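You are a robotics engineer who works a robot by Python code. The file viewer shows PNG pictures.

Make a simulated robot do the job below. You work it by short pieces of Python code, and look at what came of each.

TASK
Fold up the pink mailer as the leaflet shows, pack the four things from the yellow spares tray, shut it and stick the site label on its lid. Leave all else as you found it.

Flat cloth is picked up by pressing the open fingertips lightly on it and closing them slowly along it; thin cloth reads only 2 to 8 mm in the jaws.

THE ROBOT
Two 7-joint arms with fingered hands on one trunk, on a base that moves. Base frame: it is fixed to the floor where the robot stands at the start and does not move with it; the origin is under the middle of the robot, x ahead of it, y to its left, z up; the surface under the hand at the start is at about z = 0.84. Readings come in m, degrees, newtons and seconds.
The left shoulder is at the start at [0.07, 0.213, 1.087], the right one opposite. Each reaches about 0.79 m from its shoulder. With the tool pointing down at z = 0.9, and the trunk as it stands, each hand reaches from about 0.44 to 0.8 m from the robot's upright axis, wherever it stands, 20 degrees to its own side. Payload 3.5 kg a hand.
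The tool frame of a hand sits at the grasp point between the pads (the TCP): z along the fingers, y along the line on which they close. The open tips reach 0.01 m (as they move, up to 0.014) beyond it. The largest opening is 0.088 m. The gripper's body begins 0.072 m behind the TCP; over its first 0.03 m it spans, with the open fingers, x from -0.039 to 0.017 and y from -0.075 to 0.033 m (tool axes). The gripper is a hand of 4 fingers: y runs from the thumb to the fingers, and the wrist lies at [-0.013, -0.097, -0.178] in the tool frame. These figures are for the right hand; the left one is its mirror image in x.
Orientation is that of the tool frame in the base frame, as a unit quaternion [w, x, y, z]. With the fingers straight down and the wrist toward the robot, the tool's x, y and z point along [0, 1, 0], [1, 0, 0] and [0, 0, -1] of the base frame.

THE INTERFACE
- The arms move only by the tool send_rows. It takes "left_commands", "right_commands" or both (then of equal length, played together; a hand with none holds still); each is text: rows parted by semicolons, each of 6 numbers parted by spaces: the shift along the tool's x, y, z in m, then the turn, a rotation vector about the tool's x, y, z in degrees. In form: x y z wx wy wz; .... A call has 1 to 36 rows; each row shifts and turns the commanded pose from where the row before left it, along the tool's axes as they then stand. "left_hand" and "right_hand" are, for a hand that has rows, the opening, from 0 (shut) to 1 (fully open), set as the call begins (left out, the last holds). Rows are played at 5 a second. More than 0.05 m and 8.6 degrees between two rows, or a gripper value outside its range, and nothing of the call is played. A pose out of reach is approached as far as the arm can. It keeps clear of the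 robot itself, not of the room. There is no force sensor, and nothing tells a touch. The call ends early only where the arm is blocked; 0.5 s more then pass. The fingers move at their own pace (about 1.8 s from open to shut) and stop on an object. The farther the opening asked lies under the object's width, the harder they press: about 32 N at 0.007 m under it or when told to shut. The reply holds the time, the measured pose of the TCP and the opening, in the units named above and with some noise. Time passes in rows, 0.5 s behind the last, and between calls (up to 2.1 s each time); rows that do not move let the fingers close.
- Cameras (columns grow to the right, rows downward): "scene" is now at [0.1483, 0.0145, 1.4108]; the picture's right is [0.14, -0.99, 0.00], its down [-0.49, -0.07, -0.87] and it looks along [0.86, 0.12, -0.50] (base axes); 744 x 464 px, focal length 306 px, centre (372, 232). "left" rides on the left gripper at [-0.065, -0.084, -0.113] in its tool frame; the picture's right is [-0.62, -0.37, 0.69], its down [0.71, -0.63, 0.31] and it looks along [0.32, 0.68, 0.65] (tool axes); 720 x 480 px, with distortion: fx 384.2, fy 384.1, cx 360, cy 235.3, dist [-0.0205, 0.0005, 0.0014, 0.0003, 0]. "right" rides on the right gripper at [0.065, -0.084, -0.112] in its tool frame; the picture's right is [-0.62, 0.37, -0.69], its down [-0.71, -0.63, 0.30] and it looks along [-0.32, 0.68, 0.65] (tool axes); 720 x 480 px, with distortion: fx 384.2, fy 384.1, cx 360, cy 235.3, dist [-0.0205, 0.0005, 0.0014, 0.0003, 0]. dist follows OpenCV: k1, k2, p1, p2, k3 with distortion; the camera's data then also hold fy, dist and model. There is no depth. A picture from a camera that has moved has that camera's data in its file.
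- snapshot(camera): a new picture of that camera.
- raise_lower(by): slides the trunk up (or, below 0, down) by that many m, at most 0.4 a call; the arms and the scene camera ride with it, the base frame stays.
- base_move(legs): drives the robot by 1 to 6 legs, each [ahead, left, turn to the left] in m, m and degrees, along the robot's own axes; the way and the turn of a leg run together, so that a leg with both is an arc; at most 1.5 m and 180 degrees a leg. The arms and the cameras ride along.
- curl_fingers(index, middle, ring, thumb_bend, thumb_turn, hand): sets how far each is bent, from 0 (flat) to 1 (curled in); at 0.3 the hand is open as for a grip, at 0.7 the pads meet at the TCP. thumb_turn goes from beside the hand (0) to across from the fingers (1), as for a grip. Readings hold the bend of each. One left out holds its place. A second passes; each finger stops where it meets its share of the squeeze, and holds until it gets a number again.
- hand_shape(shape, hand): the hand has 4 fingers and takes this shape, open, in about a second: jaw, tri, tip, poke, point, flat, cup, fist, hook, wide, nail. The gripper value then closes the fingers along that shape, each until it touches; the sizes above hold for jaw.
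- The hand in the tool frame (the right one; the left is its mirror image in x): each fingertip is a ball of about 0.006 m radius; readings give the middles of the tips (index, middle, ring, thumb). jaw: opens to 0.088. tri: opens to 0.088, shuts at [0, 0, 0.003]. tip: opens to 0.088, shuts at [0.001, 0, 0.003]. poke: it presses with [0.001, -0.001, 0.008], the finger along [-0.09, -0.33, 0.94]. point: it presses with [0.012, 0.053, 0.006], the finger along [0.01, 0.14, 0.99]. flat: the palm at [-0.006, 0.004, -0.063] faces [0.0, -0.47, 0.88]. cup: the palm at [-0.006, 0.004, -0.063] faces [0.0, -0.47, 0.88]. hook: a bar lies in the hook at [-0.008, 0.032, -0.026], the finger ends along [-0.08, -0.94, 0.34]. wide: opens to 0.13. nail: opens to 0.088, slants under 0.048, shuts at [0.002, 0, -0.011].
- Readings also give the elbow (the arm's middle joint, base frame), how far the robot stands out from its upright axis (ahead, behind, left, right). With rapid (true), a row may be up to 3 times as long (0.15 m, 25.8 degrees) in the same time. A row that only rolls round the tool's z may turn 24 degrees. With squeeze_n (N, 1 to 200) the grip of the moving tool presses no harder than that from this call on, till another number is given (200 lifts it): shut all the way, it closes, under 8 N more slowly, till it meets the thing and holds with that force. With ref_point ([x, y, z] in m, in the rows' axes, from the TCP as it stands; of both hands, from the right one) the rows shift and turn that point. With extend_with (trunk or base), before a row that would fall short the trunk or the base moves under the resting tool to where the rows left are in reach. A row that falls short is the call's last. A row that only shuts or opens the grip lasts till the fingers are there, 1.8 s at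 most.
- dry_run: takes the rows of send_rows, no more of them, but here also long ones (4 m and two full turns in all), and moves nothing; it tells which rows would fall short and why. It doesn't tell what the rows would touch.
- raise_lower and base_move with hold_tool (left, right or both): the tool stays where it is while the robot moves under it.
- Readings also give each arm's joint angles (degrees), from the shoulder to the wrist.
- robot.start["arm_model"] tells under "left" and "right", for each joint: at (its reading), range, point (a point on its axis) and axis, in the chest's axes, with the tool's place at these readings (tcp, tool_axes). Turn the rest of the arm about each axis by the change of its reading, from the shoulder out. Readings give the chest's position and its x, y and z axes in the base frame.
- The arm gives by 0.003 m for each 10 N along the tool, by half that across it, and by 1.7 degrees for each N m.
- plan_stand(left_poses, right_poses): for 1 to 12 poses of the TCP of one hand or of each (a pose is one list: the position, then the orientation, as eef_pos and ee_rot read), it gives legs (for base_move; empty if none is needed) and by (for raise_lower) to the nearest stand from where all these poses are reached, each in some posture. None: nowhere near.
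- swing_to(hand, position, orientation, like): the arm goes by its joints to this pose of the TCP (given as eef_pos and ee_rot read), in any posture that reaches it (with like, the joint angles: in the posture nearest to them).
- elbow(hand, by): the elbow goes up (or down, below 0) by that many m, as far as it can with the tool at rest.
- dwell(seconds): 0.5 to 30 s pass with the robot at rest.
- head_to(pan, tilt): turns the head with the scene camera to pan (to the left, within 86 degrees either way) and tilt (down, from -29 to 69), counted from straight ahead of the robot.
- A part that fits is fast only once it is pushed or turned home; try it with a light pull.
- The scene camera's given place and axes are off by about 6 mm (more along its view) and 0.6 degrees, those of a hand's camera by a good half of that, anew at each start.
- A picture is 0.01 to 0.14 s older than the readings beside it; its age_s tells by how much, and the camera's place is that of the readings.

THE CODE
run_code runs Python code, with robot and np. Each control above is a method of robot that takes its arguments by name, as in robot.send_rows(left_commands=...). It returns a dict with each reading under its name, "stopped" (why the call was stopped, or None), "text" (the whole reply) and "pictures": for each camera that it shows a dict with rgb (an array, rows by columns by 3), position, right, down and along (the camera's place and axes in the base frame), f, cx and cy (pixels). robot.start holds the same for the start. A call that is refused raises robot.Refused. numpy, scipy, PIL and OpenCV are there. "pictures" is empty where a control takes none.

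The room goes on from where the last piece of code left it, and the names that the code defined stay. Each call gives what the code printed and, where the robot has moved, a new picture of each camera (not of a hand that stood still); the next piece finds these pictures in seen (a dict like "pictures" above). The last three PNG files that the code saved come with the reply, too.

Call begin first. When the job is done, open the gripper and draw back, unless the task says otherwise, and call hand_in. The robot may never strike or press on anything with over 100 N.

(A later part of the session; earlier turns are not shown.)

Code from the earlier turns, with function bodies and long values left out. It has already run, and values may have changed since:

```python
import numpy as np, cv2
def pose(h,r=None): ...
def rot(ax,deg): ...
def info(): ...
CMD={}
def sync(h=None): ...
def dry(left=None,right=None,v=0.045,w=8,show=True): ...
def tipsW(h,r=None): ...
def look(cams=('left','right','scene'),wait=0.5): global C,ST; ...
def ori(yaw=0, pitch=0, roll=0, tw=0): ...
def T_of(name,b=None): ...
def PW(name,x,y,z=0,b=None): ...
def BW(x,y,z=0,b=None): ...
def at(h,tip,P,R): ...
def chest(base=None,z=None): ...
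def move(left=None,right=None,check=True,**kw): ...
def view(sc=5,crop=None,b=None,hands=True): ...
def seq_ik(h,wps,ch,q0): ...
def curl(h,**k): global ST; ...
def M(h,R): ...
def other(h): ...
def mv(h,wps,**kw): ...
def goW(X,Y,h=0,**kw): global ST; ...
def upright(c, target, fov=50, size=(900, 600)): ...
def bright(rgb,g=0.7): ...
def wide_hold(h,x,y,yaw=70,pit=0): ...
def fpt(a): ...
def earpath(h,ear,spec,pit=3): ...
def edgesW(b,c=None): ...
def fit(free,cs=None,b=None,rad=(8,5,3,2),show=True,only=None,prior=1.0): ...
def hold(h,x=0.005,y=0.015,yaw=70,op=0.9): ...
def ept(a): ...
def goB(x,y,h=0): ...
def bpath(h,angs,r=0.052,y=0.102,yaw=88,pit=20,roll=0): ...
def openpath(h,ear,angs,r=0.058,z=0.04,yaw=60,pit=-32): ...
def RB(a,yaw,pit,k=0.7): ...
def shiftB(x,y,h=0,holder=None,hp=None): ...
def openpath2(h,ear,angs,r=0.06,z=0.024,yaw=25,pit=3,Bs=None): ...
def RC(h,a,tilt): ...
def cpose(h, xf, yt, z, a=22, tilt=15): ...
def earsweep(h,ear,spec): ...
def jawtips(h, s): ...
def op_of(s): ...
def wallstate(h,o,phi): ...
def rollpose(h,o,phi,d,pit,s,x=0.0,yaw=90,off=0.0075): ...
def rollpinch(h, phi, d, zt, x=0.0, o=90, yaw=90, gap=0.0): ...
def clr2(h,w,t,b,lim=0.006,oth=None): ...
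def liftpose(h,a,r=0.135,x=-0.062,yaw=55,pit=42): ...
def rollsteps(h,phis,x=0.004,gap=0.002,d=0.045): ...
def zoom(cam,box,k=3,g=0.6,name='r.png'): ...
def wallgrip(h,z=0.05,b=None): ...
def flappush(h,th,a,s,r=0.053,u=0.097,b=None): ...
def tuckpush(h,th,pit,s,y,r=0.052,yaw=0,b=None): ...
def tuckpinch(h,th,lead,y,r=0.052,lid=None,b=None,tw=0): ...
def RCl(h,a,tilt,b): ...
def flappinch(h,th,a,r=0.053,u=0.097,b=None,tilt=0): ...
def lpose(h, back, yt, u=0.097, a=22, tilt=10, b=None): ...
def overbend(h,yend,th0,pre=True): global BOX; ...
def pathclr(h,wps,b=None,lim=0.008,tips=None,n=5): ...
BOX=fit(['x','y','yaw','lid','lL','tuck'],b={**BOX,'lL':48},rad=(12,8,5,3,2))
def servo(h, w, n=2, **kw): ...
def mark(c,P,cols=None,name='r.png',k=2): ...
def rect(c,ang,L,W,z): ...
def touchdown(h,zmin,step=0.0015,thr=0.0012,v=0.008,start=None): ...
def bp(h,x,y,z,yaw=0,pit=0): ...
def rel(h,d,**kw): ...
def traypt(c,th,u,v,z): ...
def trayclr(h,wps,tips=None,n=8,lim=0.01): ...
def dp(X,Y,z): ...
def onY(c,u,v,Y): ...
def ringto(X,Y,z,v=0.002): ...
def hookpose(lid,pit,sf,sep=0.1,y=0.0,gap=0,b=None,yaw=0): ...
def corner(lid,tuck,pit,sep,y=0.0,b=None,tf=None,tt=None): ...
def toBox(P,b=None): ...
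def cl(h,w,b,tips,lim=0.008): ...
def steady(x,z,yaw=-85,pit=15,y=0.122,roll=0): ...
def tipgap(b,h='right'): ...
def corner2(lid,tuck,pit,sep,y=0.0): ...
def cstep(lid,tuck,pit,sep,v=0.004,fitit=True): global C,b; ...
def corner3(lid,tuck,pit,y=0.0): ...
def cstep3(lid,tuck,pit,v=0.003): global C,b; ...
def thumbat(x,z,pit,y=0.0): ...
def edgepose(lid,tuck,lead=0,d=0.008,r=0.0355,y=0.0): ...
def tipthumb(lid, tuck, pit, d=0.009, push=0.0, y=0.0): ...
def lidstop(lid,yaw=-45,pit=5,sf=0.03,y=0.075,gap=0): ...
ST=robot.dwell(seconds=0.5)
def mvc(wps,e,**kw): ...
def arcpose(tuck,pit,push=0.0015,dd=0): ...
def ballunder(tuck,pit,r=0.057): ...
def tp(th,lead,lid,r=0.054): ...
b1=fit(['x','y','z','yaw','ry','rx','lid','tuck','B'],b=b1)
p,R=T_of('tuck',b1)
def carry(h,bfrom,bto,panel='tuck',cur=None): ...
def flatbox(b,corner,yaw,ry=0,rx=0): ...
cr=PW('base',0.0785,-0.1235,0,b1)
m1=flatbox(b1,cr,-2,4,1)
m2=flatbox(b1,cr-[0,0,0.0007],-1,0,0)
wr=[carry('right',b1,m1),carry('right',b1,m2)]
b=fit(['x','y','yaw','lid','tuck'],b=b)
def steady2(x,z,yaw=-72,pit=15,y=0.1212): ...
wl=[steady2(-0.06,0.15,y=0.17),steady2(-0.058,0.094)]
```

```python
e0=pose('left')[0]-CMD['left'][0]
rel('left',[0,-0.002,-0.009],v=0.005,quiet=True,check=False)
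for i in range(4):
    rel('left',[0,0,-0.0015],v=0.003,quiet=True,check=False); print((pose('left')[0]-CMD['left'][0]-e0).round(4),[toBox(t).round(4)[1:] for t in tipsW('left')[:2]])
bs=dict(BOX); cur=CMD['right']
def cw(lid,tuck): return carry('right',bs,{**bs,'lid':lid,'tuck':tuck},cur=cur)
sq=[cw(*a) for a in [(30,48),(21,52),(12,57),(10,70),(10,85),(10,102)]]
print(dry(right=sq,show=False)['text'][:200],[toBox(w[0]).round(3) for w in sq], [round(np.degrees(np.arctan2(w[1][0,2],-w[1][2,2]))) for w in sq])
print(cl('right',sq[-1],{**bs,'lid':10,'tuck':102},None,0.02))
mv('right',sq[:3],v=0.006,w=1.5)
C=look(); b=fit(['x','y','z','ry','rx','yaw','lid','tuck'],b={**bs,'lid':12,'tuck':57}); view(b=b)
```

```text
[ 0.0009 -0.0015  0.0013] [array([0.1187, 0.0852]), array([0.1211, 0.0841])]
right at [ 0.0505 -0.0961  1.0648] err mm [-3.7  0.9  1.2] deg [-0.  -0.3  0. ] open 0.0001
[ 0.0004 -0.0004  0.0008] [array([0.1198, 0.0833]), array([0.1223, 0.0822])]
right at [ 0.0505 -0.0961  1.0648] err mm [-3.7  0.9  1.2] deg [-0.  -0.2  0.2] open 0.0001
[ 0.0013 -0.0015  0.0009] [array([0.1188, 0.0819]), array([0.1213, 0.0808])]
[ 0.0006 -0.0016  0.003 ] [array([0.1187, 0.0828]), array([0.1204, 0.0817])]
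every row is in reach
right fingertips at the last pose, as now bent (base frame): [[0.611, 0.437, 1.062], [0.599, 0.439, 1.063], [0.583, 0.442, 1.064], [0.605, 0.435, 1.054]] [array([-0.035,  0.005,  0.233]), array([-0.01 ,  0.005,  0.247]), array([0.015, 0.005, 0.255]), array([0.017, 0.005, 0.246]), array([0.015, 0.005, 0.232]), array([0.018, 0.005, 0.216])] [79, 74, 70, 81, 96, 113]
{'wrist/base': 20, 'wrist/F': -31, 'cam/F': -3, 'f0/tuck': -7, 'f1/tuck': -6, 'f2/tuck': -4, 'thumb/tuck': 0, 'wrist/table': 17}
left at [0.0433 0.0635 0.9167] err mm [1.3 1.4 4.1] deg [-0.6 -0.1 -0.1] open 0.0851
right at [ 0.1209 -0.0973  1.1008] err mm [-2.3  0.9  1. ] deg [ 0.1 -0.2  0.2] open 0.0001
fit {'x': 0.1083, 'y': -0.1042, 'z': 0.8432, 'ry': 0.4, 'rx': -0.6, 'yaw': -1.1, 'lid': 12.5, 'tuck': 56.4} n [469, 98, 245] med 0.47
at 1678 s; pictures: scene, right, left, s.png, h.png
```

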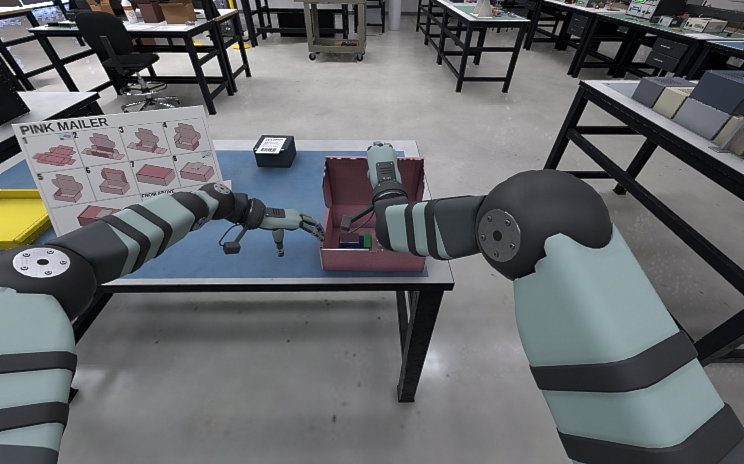

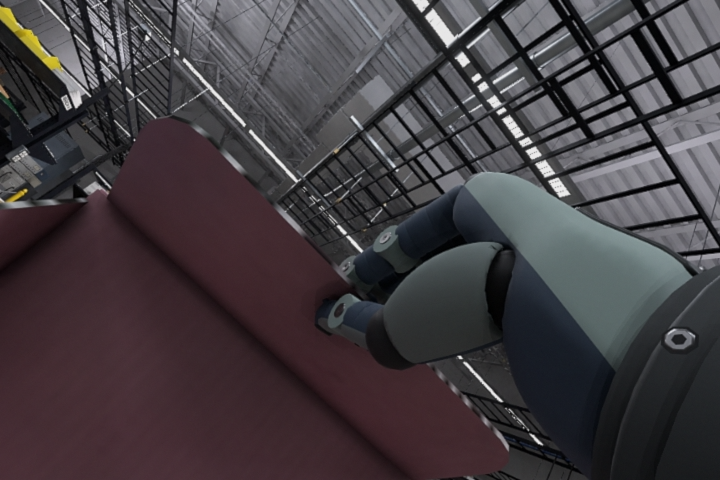

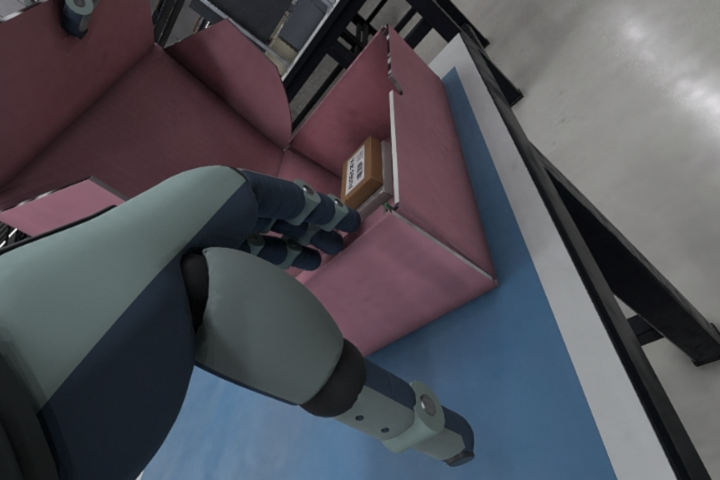

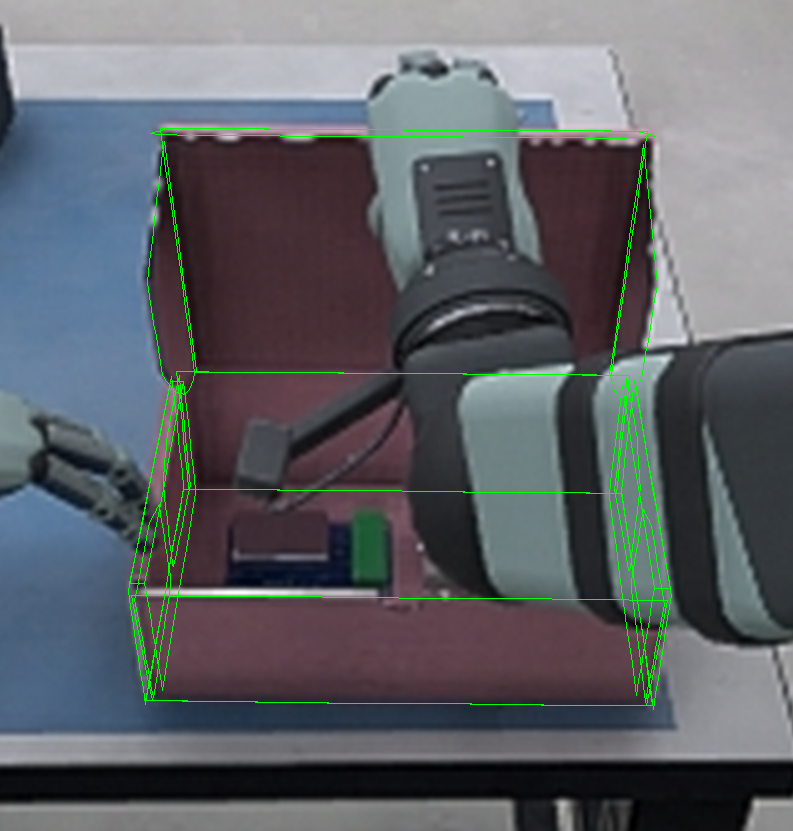

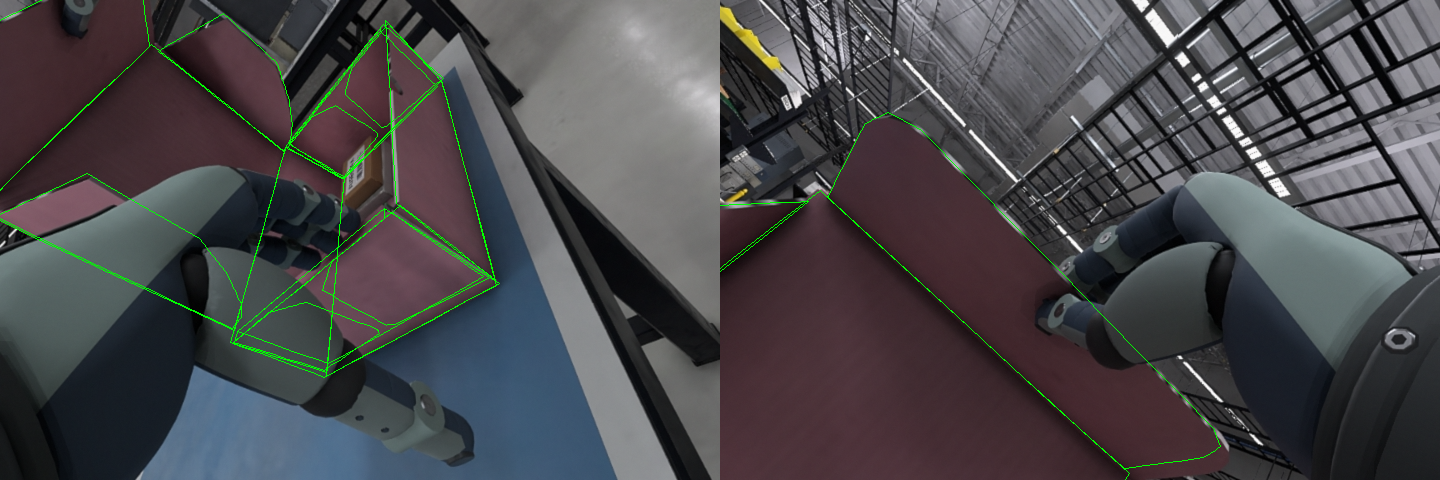

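```python
def cwl(lid,tuck,dl):
    p,R=cw(lid,tuck); P=p+R@np.array([0,-0.003,0.003]); Q=rot(T_of('base',bs)[1][:,1],-dl); return (P+Q@(p-P),Q@R)
A=[(10,70,-6),(9,82,-13),(8,93,-19),(8,102,-24)]
sq=[cwl(*a) for a in A]
print([round(np.degrees(np.arctan2(w[1][0,2],-w[1][2,2]))) for w in sq], dry(right=sq,show=False)['text'][:60])
for a,w in zip(A,sq): print({k:v for k,v in cl('right',w,{**bs,'lid':a[0],'tuck':a[1]},None,0.025).items() if 'tuck' not in k})
print({k:v for k,v in pathclr('right',sq,lim=0.02).items() if 'other' in k})
```

```text
[75, 79, 83, 87] every row is in reach
right fingertips at the last pose, as 
{}
{}
{}
{}
{}
at 1678 s; pictures: scene
```

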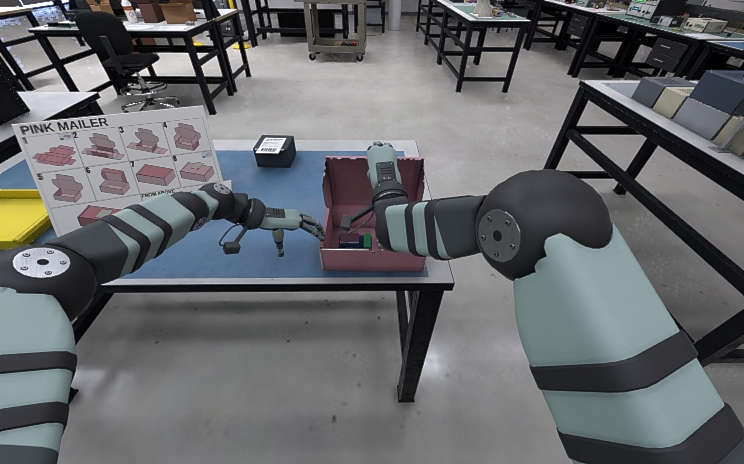

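```python
mv('right',sq[:2],v=0.004,w=1.5,quiet=True)
C=look(); b=fit(['x','y','ry','yaw','lid','tuck'],b={**bs,'lid':9,'tuck':82})
if abs(b['ry'])<2 and abs(b['x']-bs['x'])<0.005:
    mv('right',sq[2:],v=0.004,w=1.5)
    C=look(); b=fit(['x','y','ry','yaw','lid','tuck'],b={**bs,'lid':8,'tuck':102})
view(b=b)
```

```text
left at [0.0435 0.0638 0.9169] err mm [1.6 1.8 4.3] deg [-0.6 -0.1 -0.1] open 0.0851
fit {'x': 0.1072, 'y': -0.1026, 'ry': 1.0, 'yaw': -1.1, 'lid': 9.5, 'tuck': 79.8} n [486, 125, 313] med 0.48
left at [0.0438 0.0636 0.9167] err mm [1.8 1.6 4.1] deg [-0.4 -0.1 -0.1] open 0.0849
right at [ 0.1297 -0.0976  1.0665] err mm [-2.2  0.8  2.7] deg [ 0.1 -0.4  0. ] open 0.0001
fit {'x': 0.1072, 'y': -0.1022, 'ry': 0.9, 'yaw': -1.0, 'lid': 8.1, 'tuck': 98.9} n [411, 134, 360] med 0.52
at 1682 s; pictures: scene, right, s.png, h.png
```

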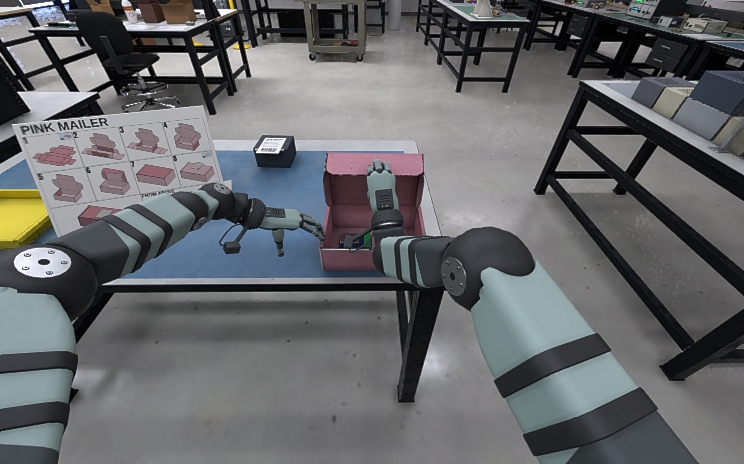

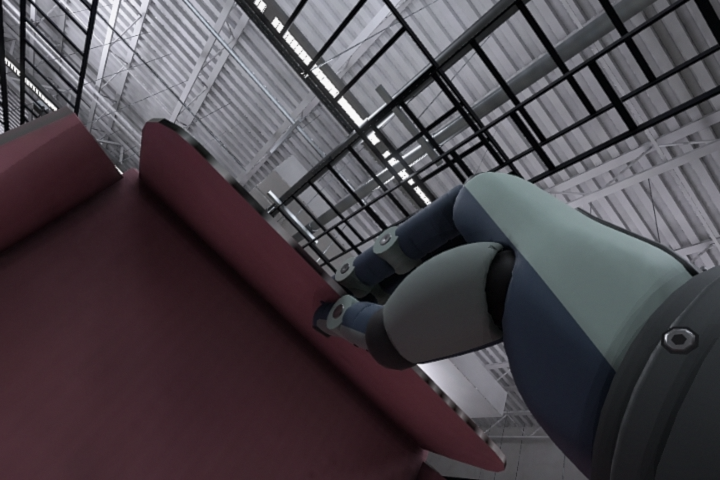

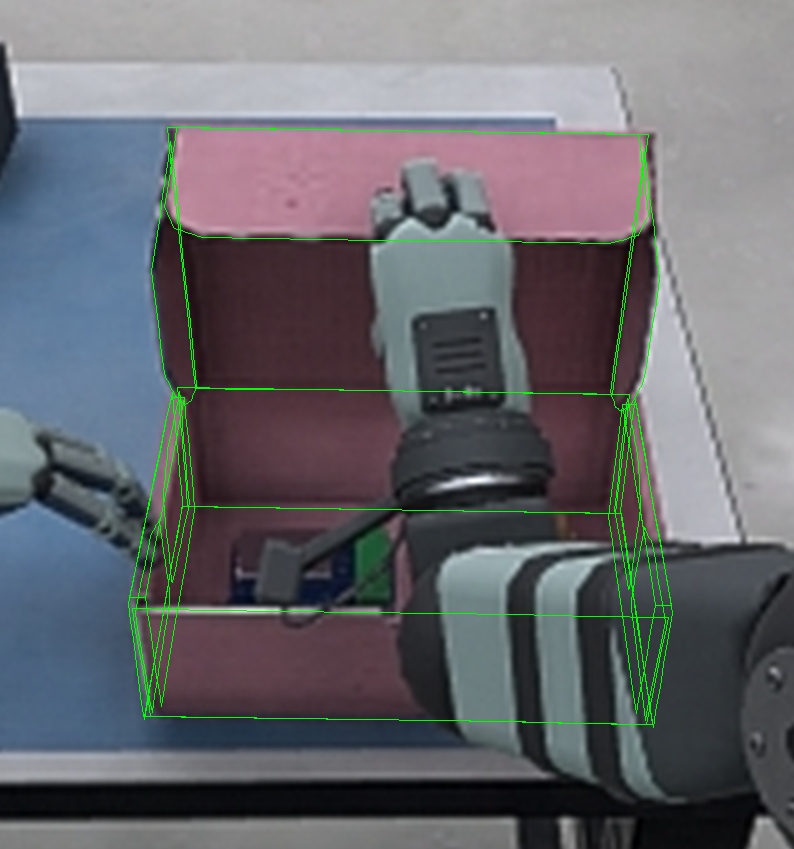

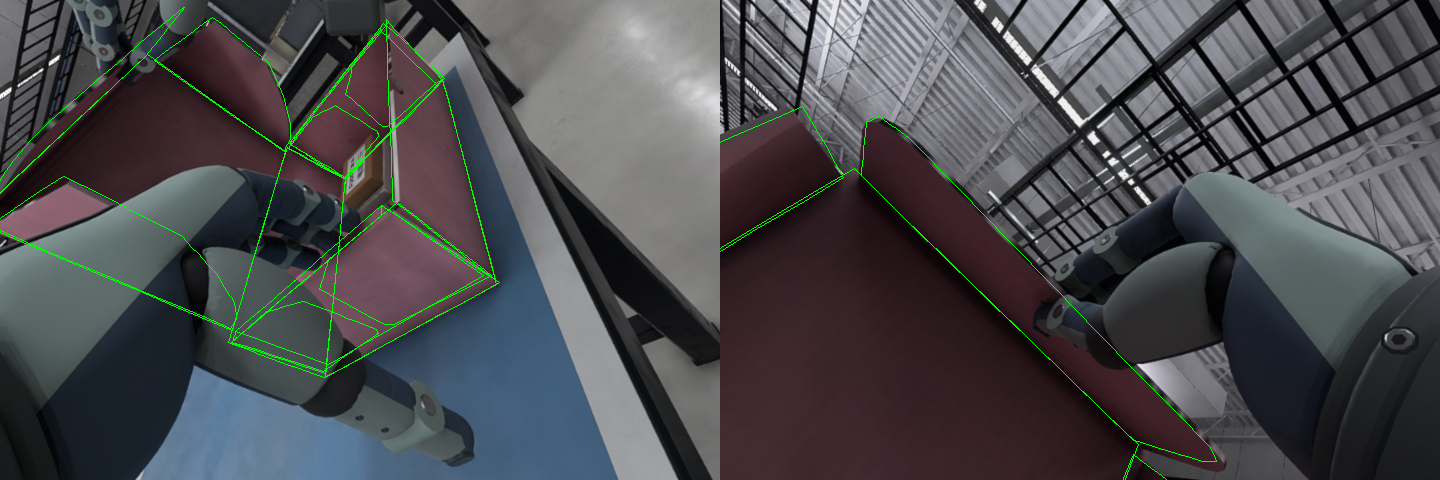

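```python
mv('right',[cwl(9,82,-13)],v=0.005,w=1.5,quiet=True)
move(right=[CMD['right']],rh=0.8,hold=8,check=False,quiet=True)
p,R=CMD['right']
wr=[(p-R[:,2]*0.06+[0,0,0.01],R),bp('right',-0.12,-0.03,0.28,0,40),bp('right',-0.12,-0.06,0.29,5,5)]
print(pathclr('right',wr,b={**bs,'lid':10,'tuck':62},lim=0.015))
mv('right',wr,v=0.02,quiet=True)
C=look()
for t0 in (55,68): b=fit(['x','y','yaw','lid','tuck'],b={**bs,'lid':14,'tuck':t0})
view(b=b)
```

```text
left at [0.0436 0.0639 0.9168] err mm [1.6 1.9 4.2] deg [-0.6 -0.1 -0.1] open 0.085
{'f0/tuck': 15}
left at [0.0433 0.0631 0.9168] err mm [1.4 1.  4.2] deg [-0.5 -0.2 -0.2] open 0.0852
fit {'x': 0.1081, 'y': -0.1042, 'yaw': -0.8, 'lid': 18.6, 'tuck': 61.7} n [457, 545, 467] med 0.46
fit {'x': 0.1081, 'y': -0.1042, 'yaw': -0.9, 'lid': 18.6, 'tuck': 61.8} n [457, 545, 468] med 0.47
at 1691 s; pictures: scene, right, s.png, h.png
```

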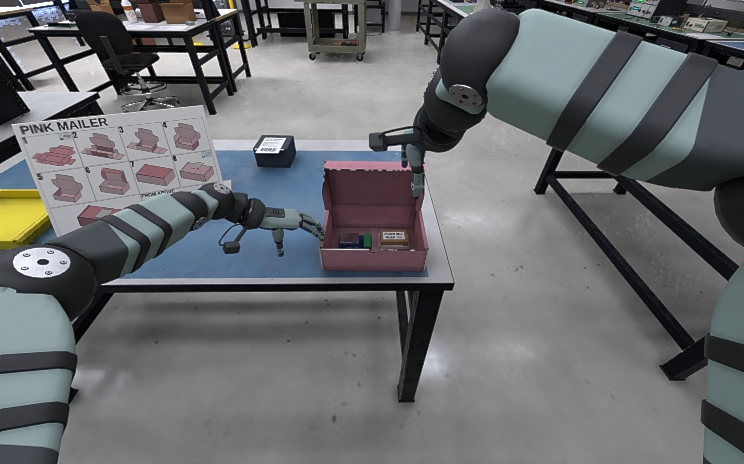

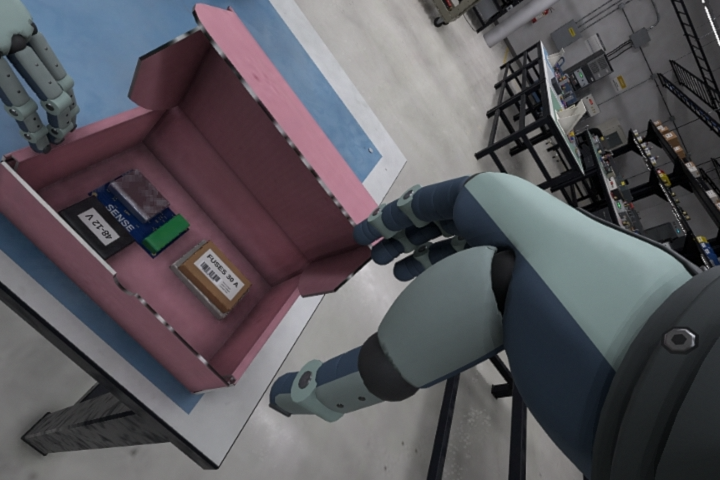

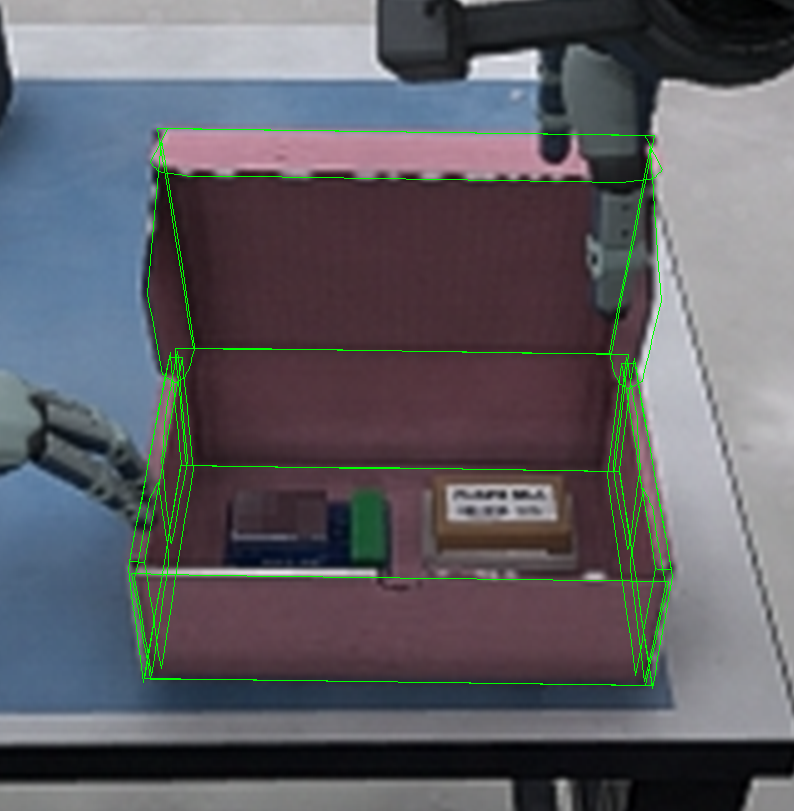

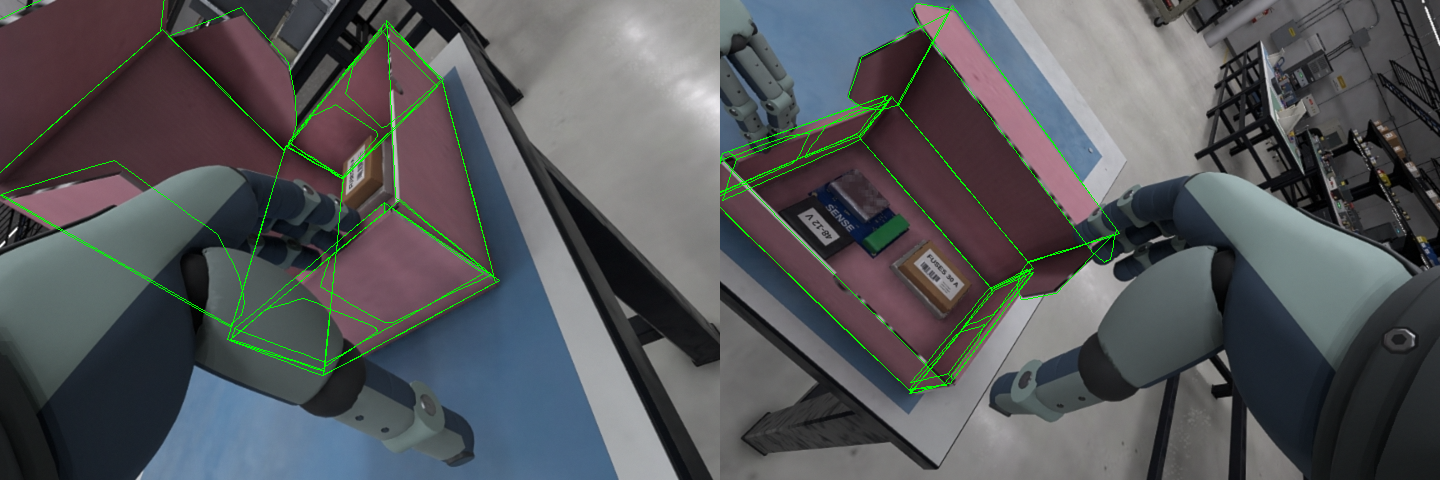

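```python
info()
print(b)
print(BOX)
```

```text
t 1691.3 base [-0.601  -0.0885  0.    ] chest z 1.112 stopped None
left [0.0432 0.0631 0.9168] x [ 0.96  0.29 -0.  ] y [ 0.28 -0.92  0.27] z [ 0.08 -0.26 -0.96] open 0.0852 jaw J [103.5, 29.9, 47.5, 55.6, 0.4, -52.0, -89.1] elb [-0.27  0.25  1.15]
right [-0.014  -0.1622  1.1356] x [-0.07  1.    0.  ] y [0.99 0.07 0.09] z [ 0.09  0.01 -1.  ] open 0.0698 jaw J [136.3, 15.5, 69.4, 79.3, 68.9, -8.6, -28.5] elb [-0.32 -0.36  1.32]
{'x': 0.10812618534891404, 'y': -0.10420704756797575, 'z': 0.8445, 'yaw': -0.8546841896278216, 'rx': 0, 'ry': 0, 'F': 85.7024094854313, 'B': 85.40659987476205, 'eFL': 90, 'eFR': 90, 'eBL': 90, 'eBR': 90, 'lid': 18.579093820687746, 'lL': 88, 'lR': 88, 'tuck': 61.75992118494437, 'oL': 90.5, 'sL': 89.5, 'iL': 90, 'oR': 90.5, 'sR': 89.5, 'iR': 90}
{'x': 0.10815760339268694, 'y': -0.1030541531077422, 'z': 0.8445, 'yaw': -1.0270513932885421, 'rx': 0, 'ry': 0, 'F': 85.7024094854313, 'B': 85.40659987476205, 'eFL': 90, 'eFR': 90, 'eBL': 90, 'eBR': 90, 'lid': 37.695986346194466, 'lL': 88, 'lR': 88, 'tuck': 44.79190432557591, 'oL': 90.5, 'sL': 89.5, 'iL': 90, 'oR': 90.5, 'sR': 89.5, 'iR': 90}
at 1691 s; pictures: none, as the robot has not moved
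```

```python
C=look()
b=fit(['x','y','yaw','lid','tuck','lL','lR'],b=b)
view(b=b)
from PIL import Image
Image.fromarray(C['scene']['rgb']).resize((1488,928)).save('sc.png')
```

```text
fit {'x': 0.1081, 'y': -0.1049, 'yaw': -0.8, 'lid': 18.6, 'tuck': 61.6, 'lL': 86.4, 'lR': 90.0} n [452, 545, 498] med 0.47
at 1692 s; pictures: scene, s.png, h.png, sc.png
```

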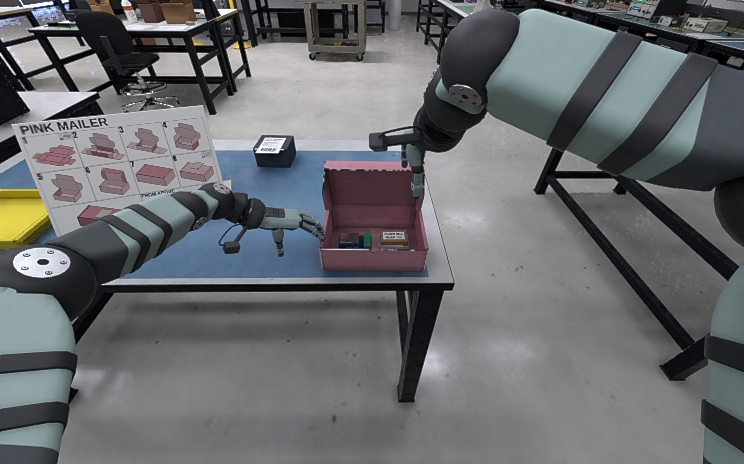

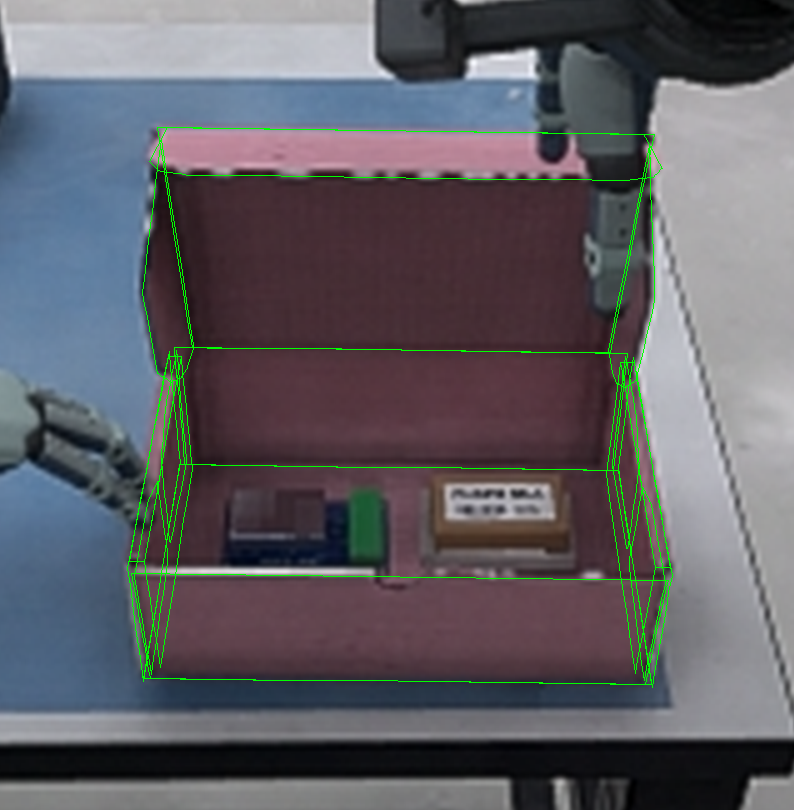

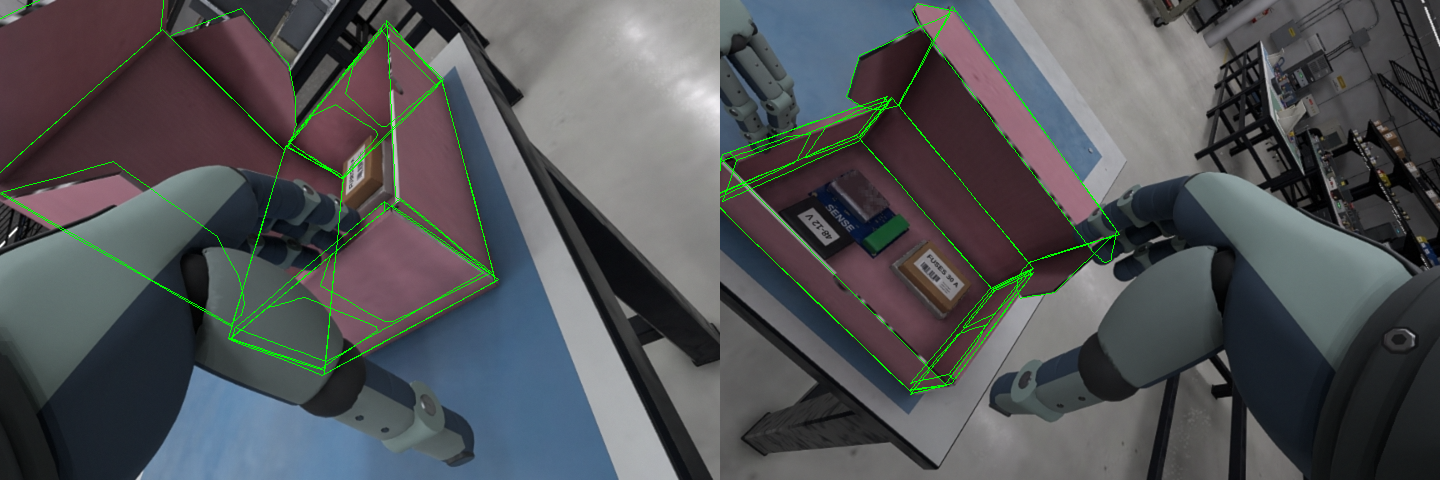

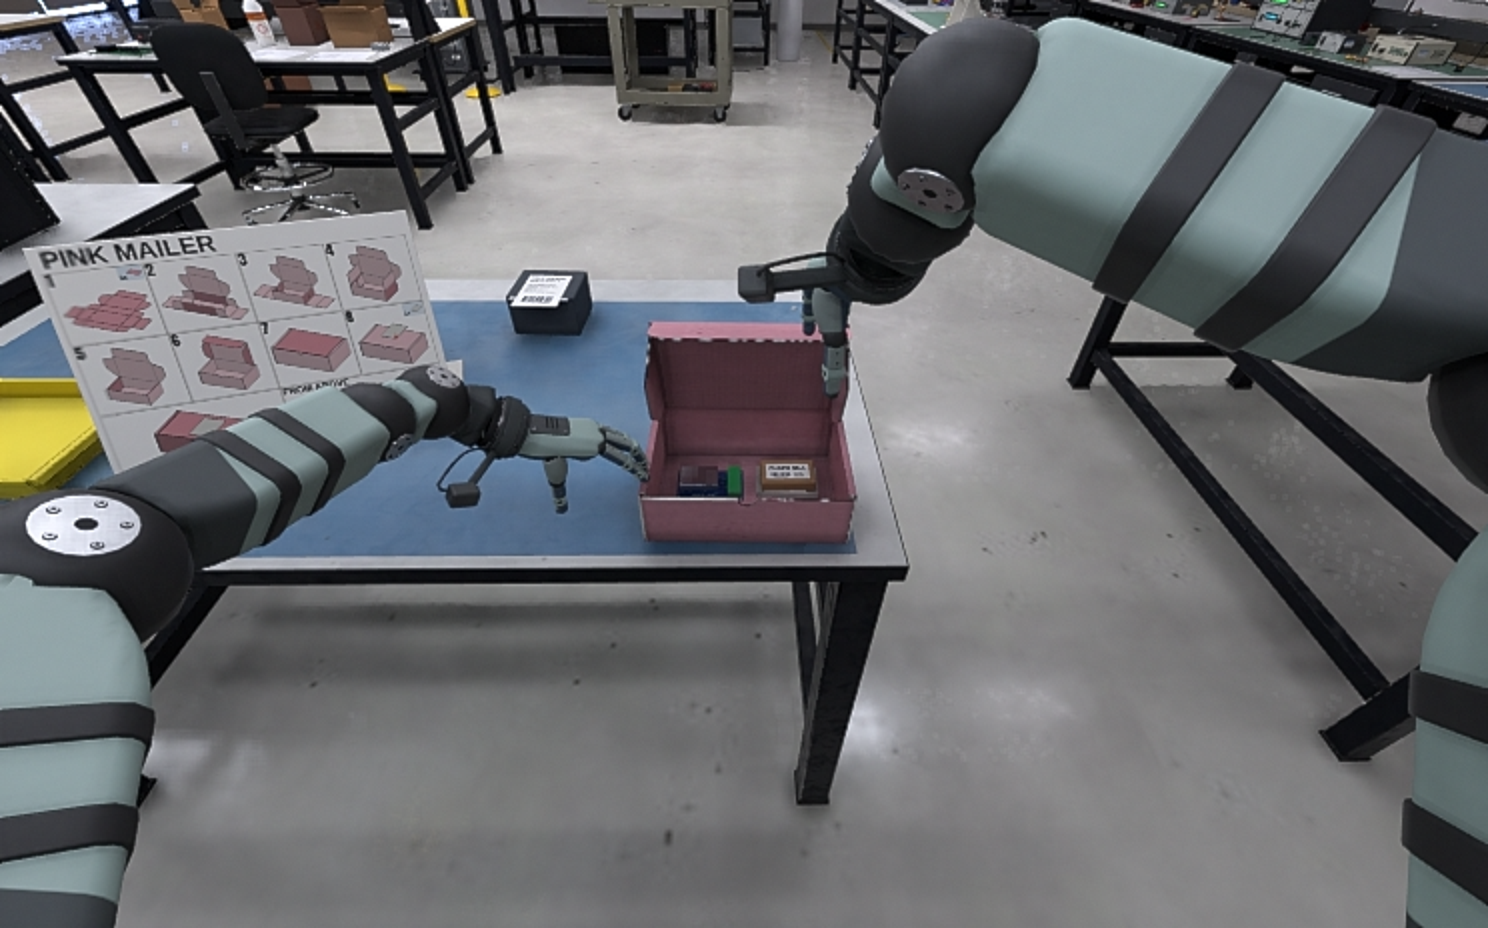

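```python
BOX.update(b)
print(toBox(tipsW('left')).round(4))
p,R=CMD['left']
move(left=[(p+np.array([0,0,0.012]),R),(p+np.array([0,0.03,0.04]),R)],v=0.015)
C=look(); b=fit(['x','y','yaw','lid','tuck','lL','lR'],b=b); BOX.update(b)
hs=[(18,-12,.021),(24,-11,.021),(32,-9,.022),(40,-4,.024),(46,1,.025),(51,5,.025),(55.5,9,.025)]
wps=[bp('right',0,0,0.295,0,-10)]+[hookpose(l,p_,s)[0] for l,p_,s in hs]+[corner2(52,81,12,0.094)[0],corner2(52,89,14,0.085)[0],corner2(58,103,19,0.085)[0],corner2(73,101.5,10,0.085)[0]]
for base,z in (((-0.601,-0.0885,0),1.11),((-0.49,-0.09,0),1.17),((-0.55,-0.09,0),1.15)):
    print(base,z)
    for q,e in seq_ik('right',wps,chest(base,z),ST['right_joint angles']): print('  ',q,e)
    print('  L',seq_ik('left',[steady(-0.035,0.094,yaw=-88,pit=18,y=0.1235),steady2(-0.058,0.0835)],chest(base,z),ST['left_joint angles']))
```

```text
[[-0.0575  0.1203  0.0837]
 [-0.0441  0.1233  0.0827]
 [-0.0303  0.1269  0.0861]
 [-0.0821  0.2142  0.0573]]
left at [0.043  0.0927 0.9546] err mm [1.  0.7 2. ] deg [ 0.1  0.1 -0.1] open 0.0849
fit {'x': 0.1081, 'y': -0.1047, 'yaw': -0.8, 'lid': 18.5, 'tuck': 62.5, 'lL': 86.6, 'lR': 89.9} n [549, 555, 492] med 0.45
(-0.601, -0.0885, 0) 1.11
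   [117. -17.  -0.  12.  -0. -72.  19.] 33.5
   [110. -17.  -2.  12.   0. -67.  19.] 32.1
   [110. -18.  -2.  12.  -0. -69.  19.] 20.0
   [110. -19.  -3.  12.   0. -70.  20.] 2.4
   [111. -19. -40.  12. -58. -48.  78.] 0.0
   [111. -19. -49.  12. -63. -39.  84.] 19.8
   [110. -19. -51.  12. -64. -37.  84.] 37.9
   [109. -19. -52.  12. -63. -35.  84.] 55.1
   [107. -19. -54.  12. -58. -33.  82.] 56.5
   [106. -19. -55.  12. -56. -31.  80.] 58.7
   [102. -19. -57.  12. -51. -28.  78.] 71.5
   [101. -19. -55.  12. -51. -31.  78.] 48.0
  L [(array([ 89.,  13.,  54.,  12.,  -0., -84., -98.]), np.float64(17.5)), (array([103.,  30.,  52.,  55.,   8., -52., -94.]), np.float64(0.0))]
(-0.49, -0.09, 0) 1.17
   [129.  -8.  57.  48.  71. -32. -32.] 0.0
   [121.  -7.  57.  50.  67. -26. -29.] 0.0
   [122.  -3.  60.  60.  67. -20. -24.] 0.0
   [123.   1.  63.  71.  66. -13. -18.] 0.0
   [124.   5.  64.  84.  65.  -3. -10.] 0.0
   [124.   6.  64.  93.  64.   6.  -3.] 0.0
   [123.   7.  63.  99.  65.  13.   3.] 0.0
   [123.   6.  62. 104.  65.  19.   8.] 0.0
   [121.   5.  60. 103.  63.  24.   7.] 0.0
   [120.   5.  59. 102.  63.  27.   7.] 0.0
   [117.   2.  56. 102.  62.  36.  10.] 0.0
   [115.   4.  56.  96.  58.  26.   2.] 0.0
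  L [(array([ 103.,   37.,   42.,   69.,   -7.,  -56., -100.]), np.float64(0.0)), (array([111.,  45.,  38.,  92.,  -0., -30., -97.]), np.float64(0.0))]
(-0.55, -0.09, 0) 1.15
   [124. -19.  10.  29.  20. -67.   3.] 0.0
   [118. -19.   5.  32.   8. -61.  13.] 0.2
   [125. -19.   8.  45.   9. -53.  14.] 0.0
   [132. -19.  11.  59.   9. -44.  15.] 0.0
   [138. -19.  13.  73.  10. -31.  18.] 0.0
   [141. -19.  17.  82.  13. -20.  19.] 0.0
   [142. -19.  19.  89.  16. -11.  20.] 0.0
   [142. -19.  22.  94.  20.  -3.  21.] 0.0
   [139. -19.  21.  92.  22.   2.  21.] 0.0
   [137. -19.  21.  91.  23.   4.  20.] 0.0
   [132. -19.  22.  92.  28.  14.  21.] 0.0
   [128. -18.  21.  85.  24.   3.  16.] 0.0
  L [(array([ 94.,  26.,  50.,  41.,  -5., -71., -97.]), np.float64(0.0)), (array([106.,  38.,  45.,  75.,   2., -40., -94.]), np.float64(0.0))]
at 1693 s; pictures: scene, left
```

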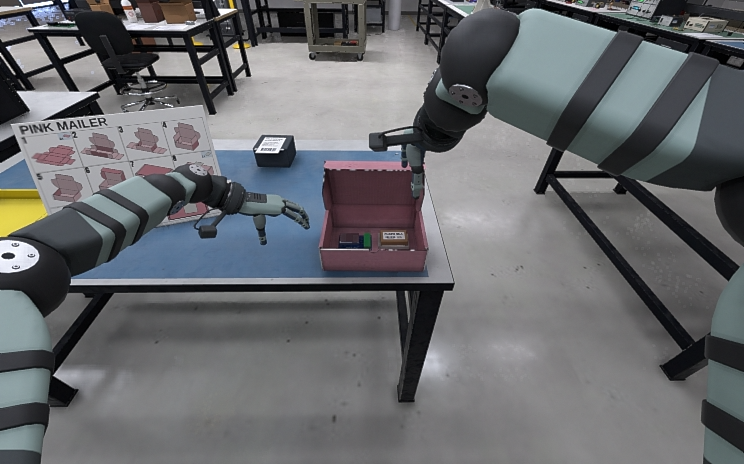

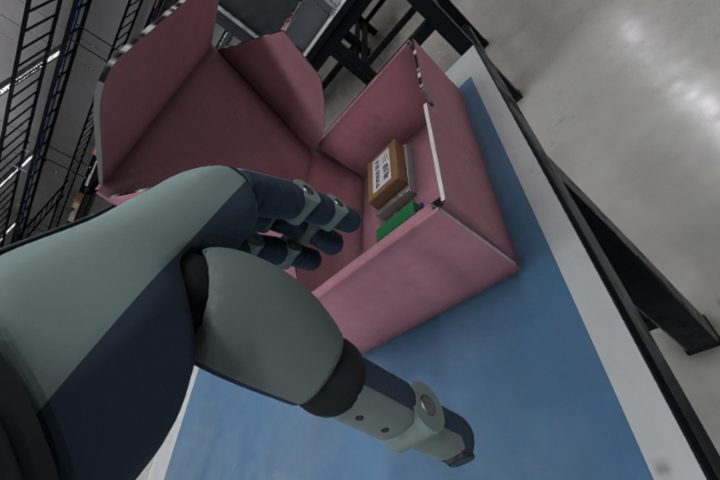

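```python
ST=robot.raise_lower(by=1.17-ST['chest position'][2],hold_tool='left'); print(ST['stopped']); sync()
goW(-0.49,-0.09,0,hold_tool='left'); sync(); info()
ST=robot.head_to(pan=0,tilt=48)
C=look(); b=fit(['x','y','yaw','lid','tuck','lL','lR'],b=b); view(b=b)
```

```text
None
base None [0.6968, 1.0505, -98.0]
baseW [-0.493  -0.0901 -0.3   ]
t 1698.8 base [-0.493  -0.0901 -0.3   ] chest z 1.168 stopped None
left [0.0398 0.0924 0.9525] x [ 0.96  0.29 -0.  ] y [ 0.28 -0.93  0.26] z [ 0.07 -0.25 -0.97] open 0.0849 jaw J [118.7, 49.0, 36.3, 93.1, 3.2, -35.8, -96.6] elb [-0.23  0.33  1.24]
right [ 0.0955 -0.1633  1.193 ] x [-0.07  1.    0.  ] y [0.99 0.07 0.09] z [ 0.09  0.01 -1.  ] open 0.0698 jaw J [136.1, 15.5, 70.0, 78.9, 69.4, -8.5, -28.9] elb [-0.22 -0.36  1.37]
fit {'x': 0.1088, 'y': -0.1044, 'yaw': -1.0, 'lid': 18.5, 'tuck': 62.8, 'lL': 86.5, 'lR': 89.7} n [561, 252, 575] med 0.51
at 1700 s; pictures: scene, right, s.png, h.png
```

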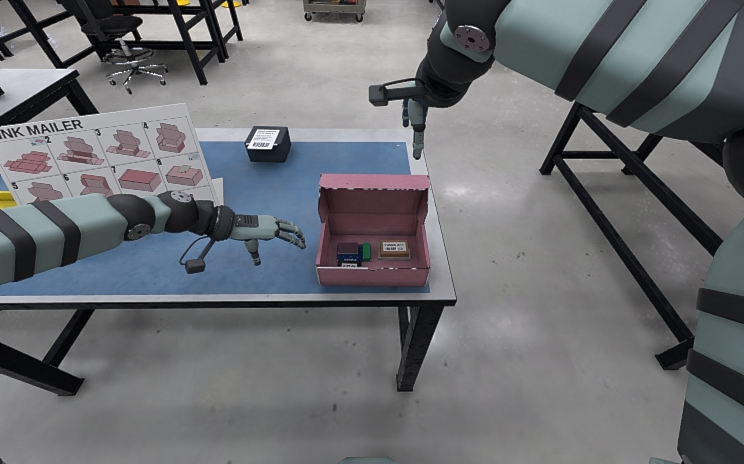

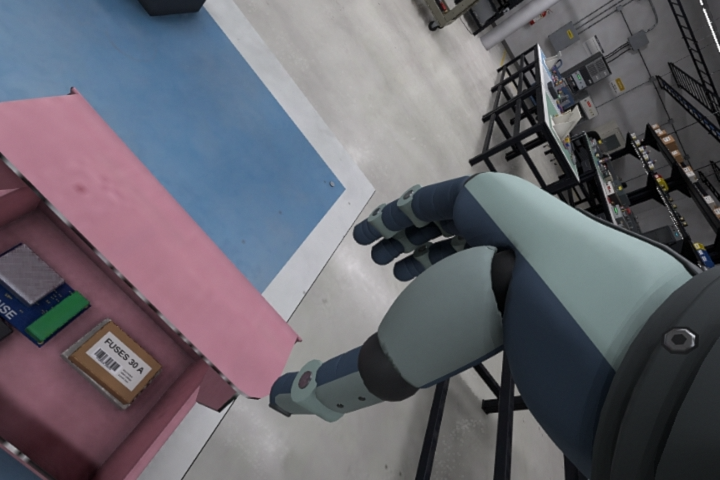

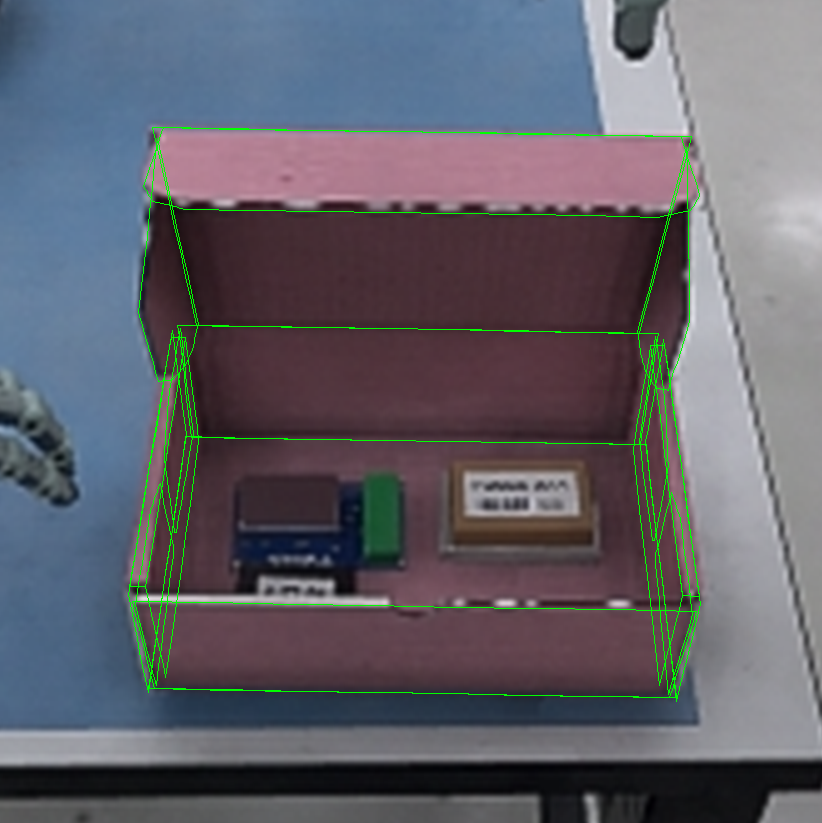

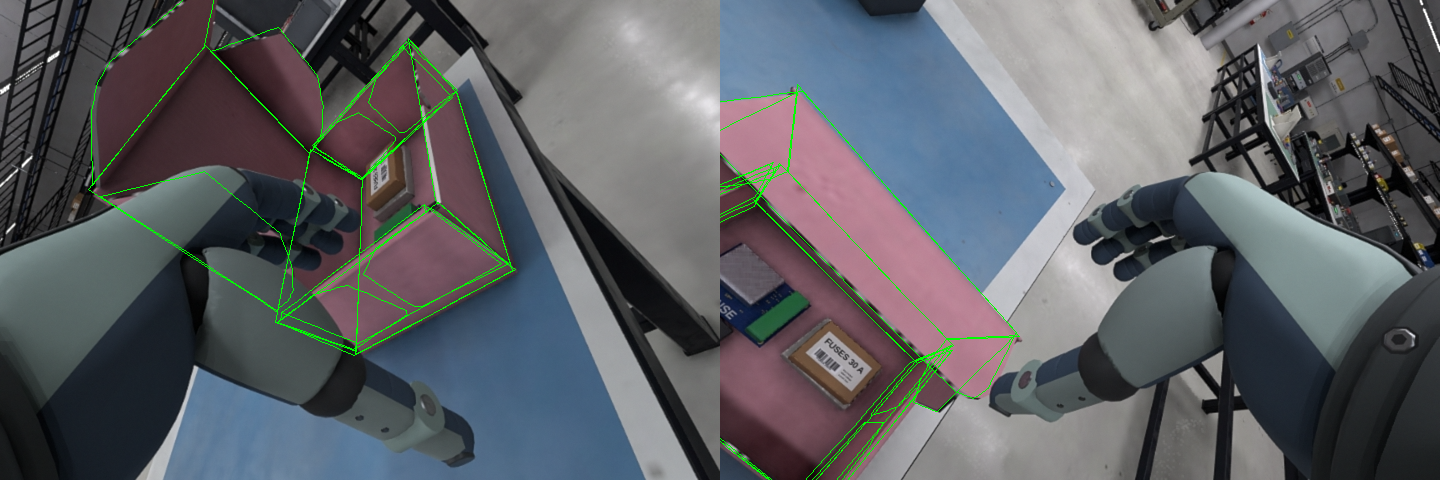

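```python
BOX.update(b)
move(right=[bp('right',0,0,0.315,0,-10)],rh=1.0,v=0.03)
curl('right',thumb_bend=0.15)
servo('left',steady(-0.035,0.094,yaw=-88,pit=18,y=0.1235),v=0.02)
print(toBox(tipsW('left')).round(4))
T=np.array(ST['right_fingertips'])
for l,p_,s,g in [(18,-12,.021,0.007)]+[(l,p_,s,0) for l,p_,s in hs]:
    w,bb=hookpose(l,p_,s,gap=g); print(l,toBox(w[0]).round(3),cl('right',w,bb,T,lim=0.012))
C=look(); b=fit(['x','y','yaw','lid','tuck','lL','lR'],b=b); view(b=b)
```

```text
right at [ 0.1084 -0.1037  1.16  ] err mm [-0.4  0.7  0.5] deg [-0.2  0.   0.1] open 0.0832
[[0.0053, 0.0504, 0.0021], [-0.0096, 0.049, 0.0045], [-0.0233, 0.0495, 0.0005], [-0.0009, -0.0606, -0.0027]] [0.3, 0.3, 0.31, 0.16, 0.97]
left err [-1.  -2.3  1.2]
[[-0.0428  0.1215  0.0963]
 [-0.029   0.1208  0.0953]
 [-0.0148  0.1208  0.0987]
 [-0.0415  0.2174  0.0658]]
18 [0.019 0.002 0.225] {'f0/lid': 8, 'f1/lid': 6, 'f2/lid': 8, 'thumb/tuck': 5}
18 [0.013 0.002 0.224] {'f0/lid': 1, 'f1/lid': -1, 'f2/lid': 1, 'f0/tuck': 6, 'f1/tuck': 8, 'f2/tuck': 7, 'thumb/tuck': 9}
24 [-0.001  0.002  0.22 ] {'f0/lid': 1, 'f1/lid': -1, 'f2/lid': 1, 'f0/tuck': 8, 'f1/tuck': 9, 'f2/tuck': 9, 'thumb/tuck': 11}
32 [-0.019  0.002  0.211] {'f0/lid': 1, 'f1/lid': -1, 'f2/lid': 2, 'f0/tuck': 10, 'f1/tuck': 12, 'f2/tuck': 11}
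40 [-0.035  0.002  0.196] {'f0/lid': 1, 'f1/lid': -1, 'f2/lid': 2, 'f0/tuck': 12}
46 [-0.046  0.002  0.183] {'f0/lid': 1, 'f1/lid': -1, 'f2/lid': 2}
51 [-0.055  0.002  0.172] {'f0/lid': 1, 'f1/lid': -1, 'f2/lid': 2}
55.5 [-0.062  0.002  0.161] {'f0/lid': 1, 'f1/lid': -1, 'f2/lid': 2}
fit {'x': 0.1087, 'y': -0.1047, 'yaw': -1.0, 'lid': 18.4, 'tuck': 62.8, 'lL': 86.1, 'lR': 90.2} n [411, 293, 572] med 0.49
at 1706 s; pictures: scene, right, left, s.png, h.png
```

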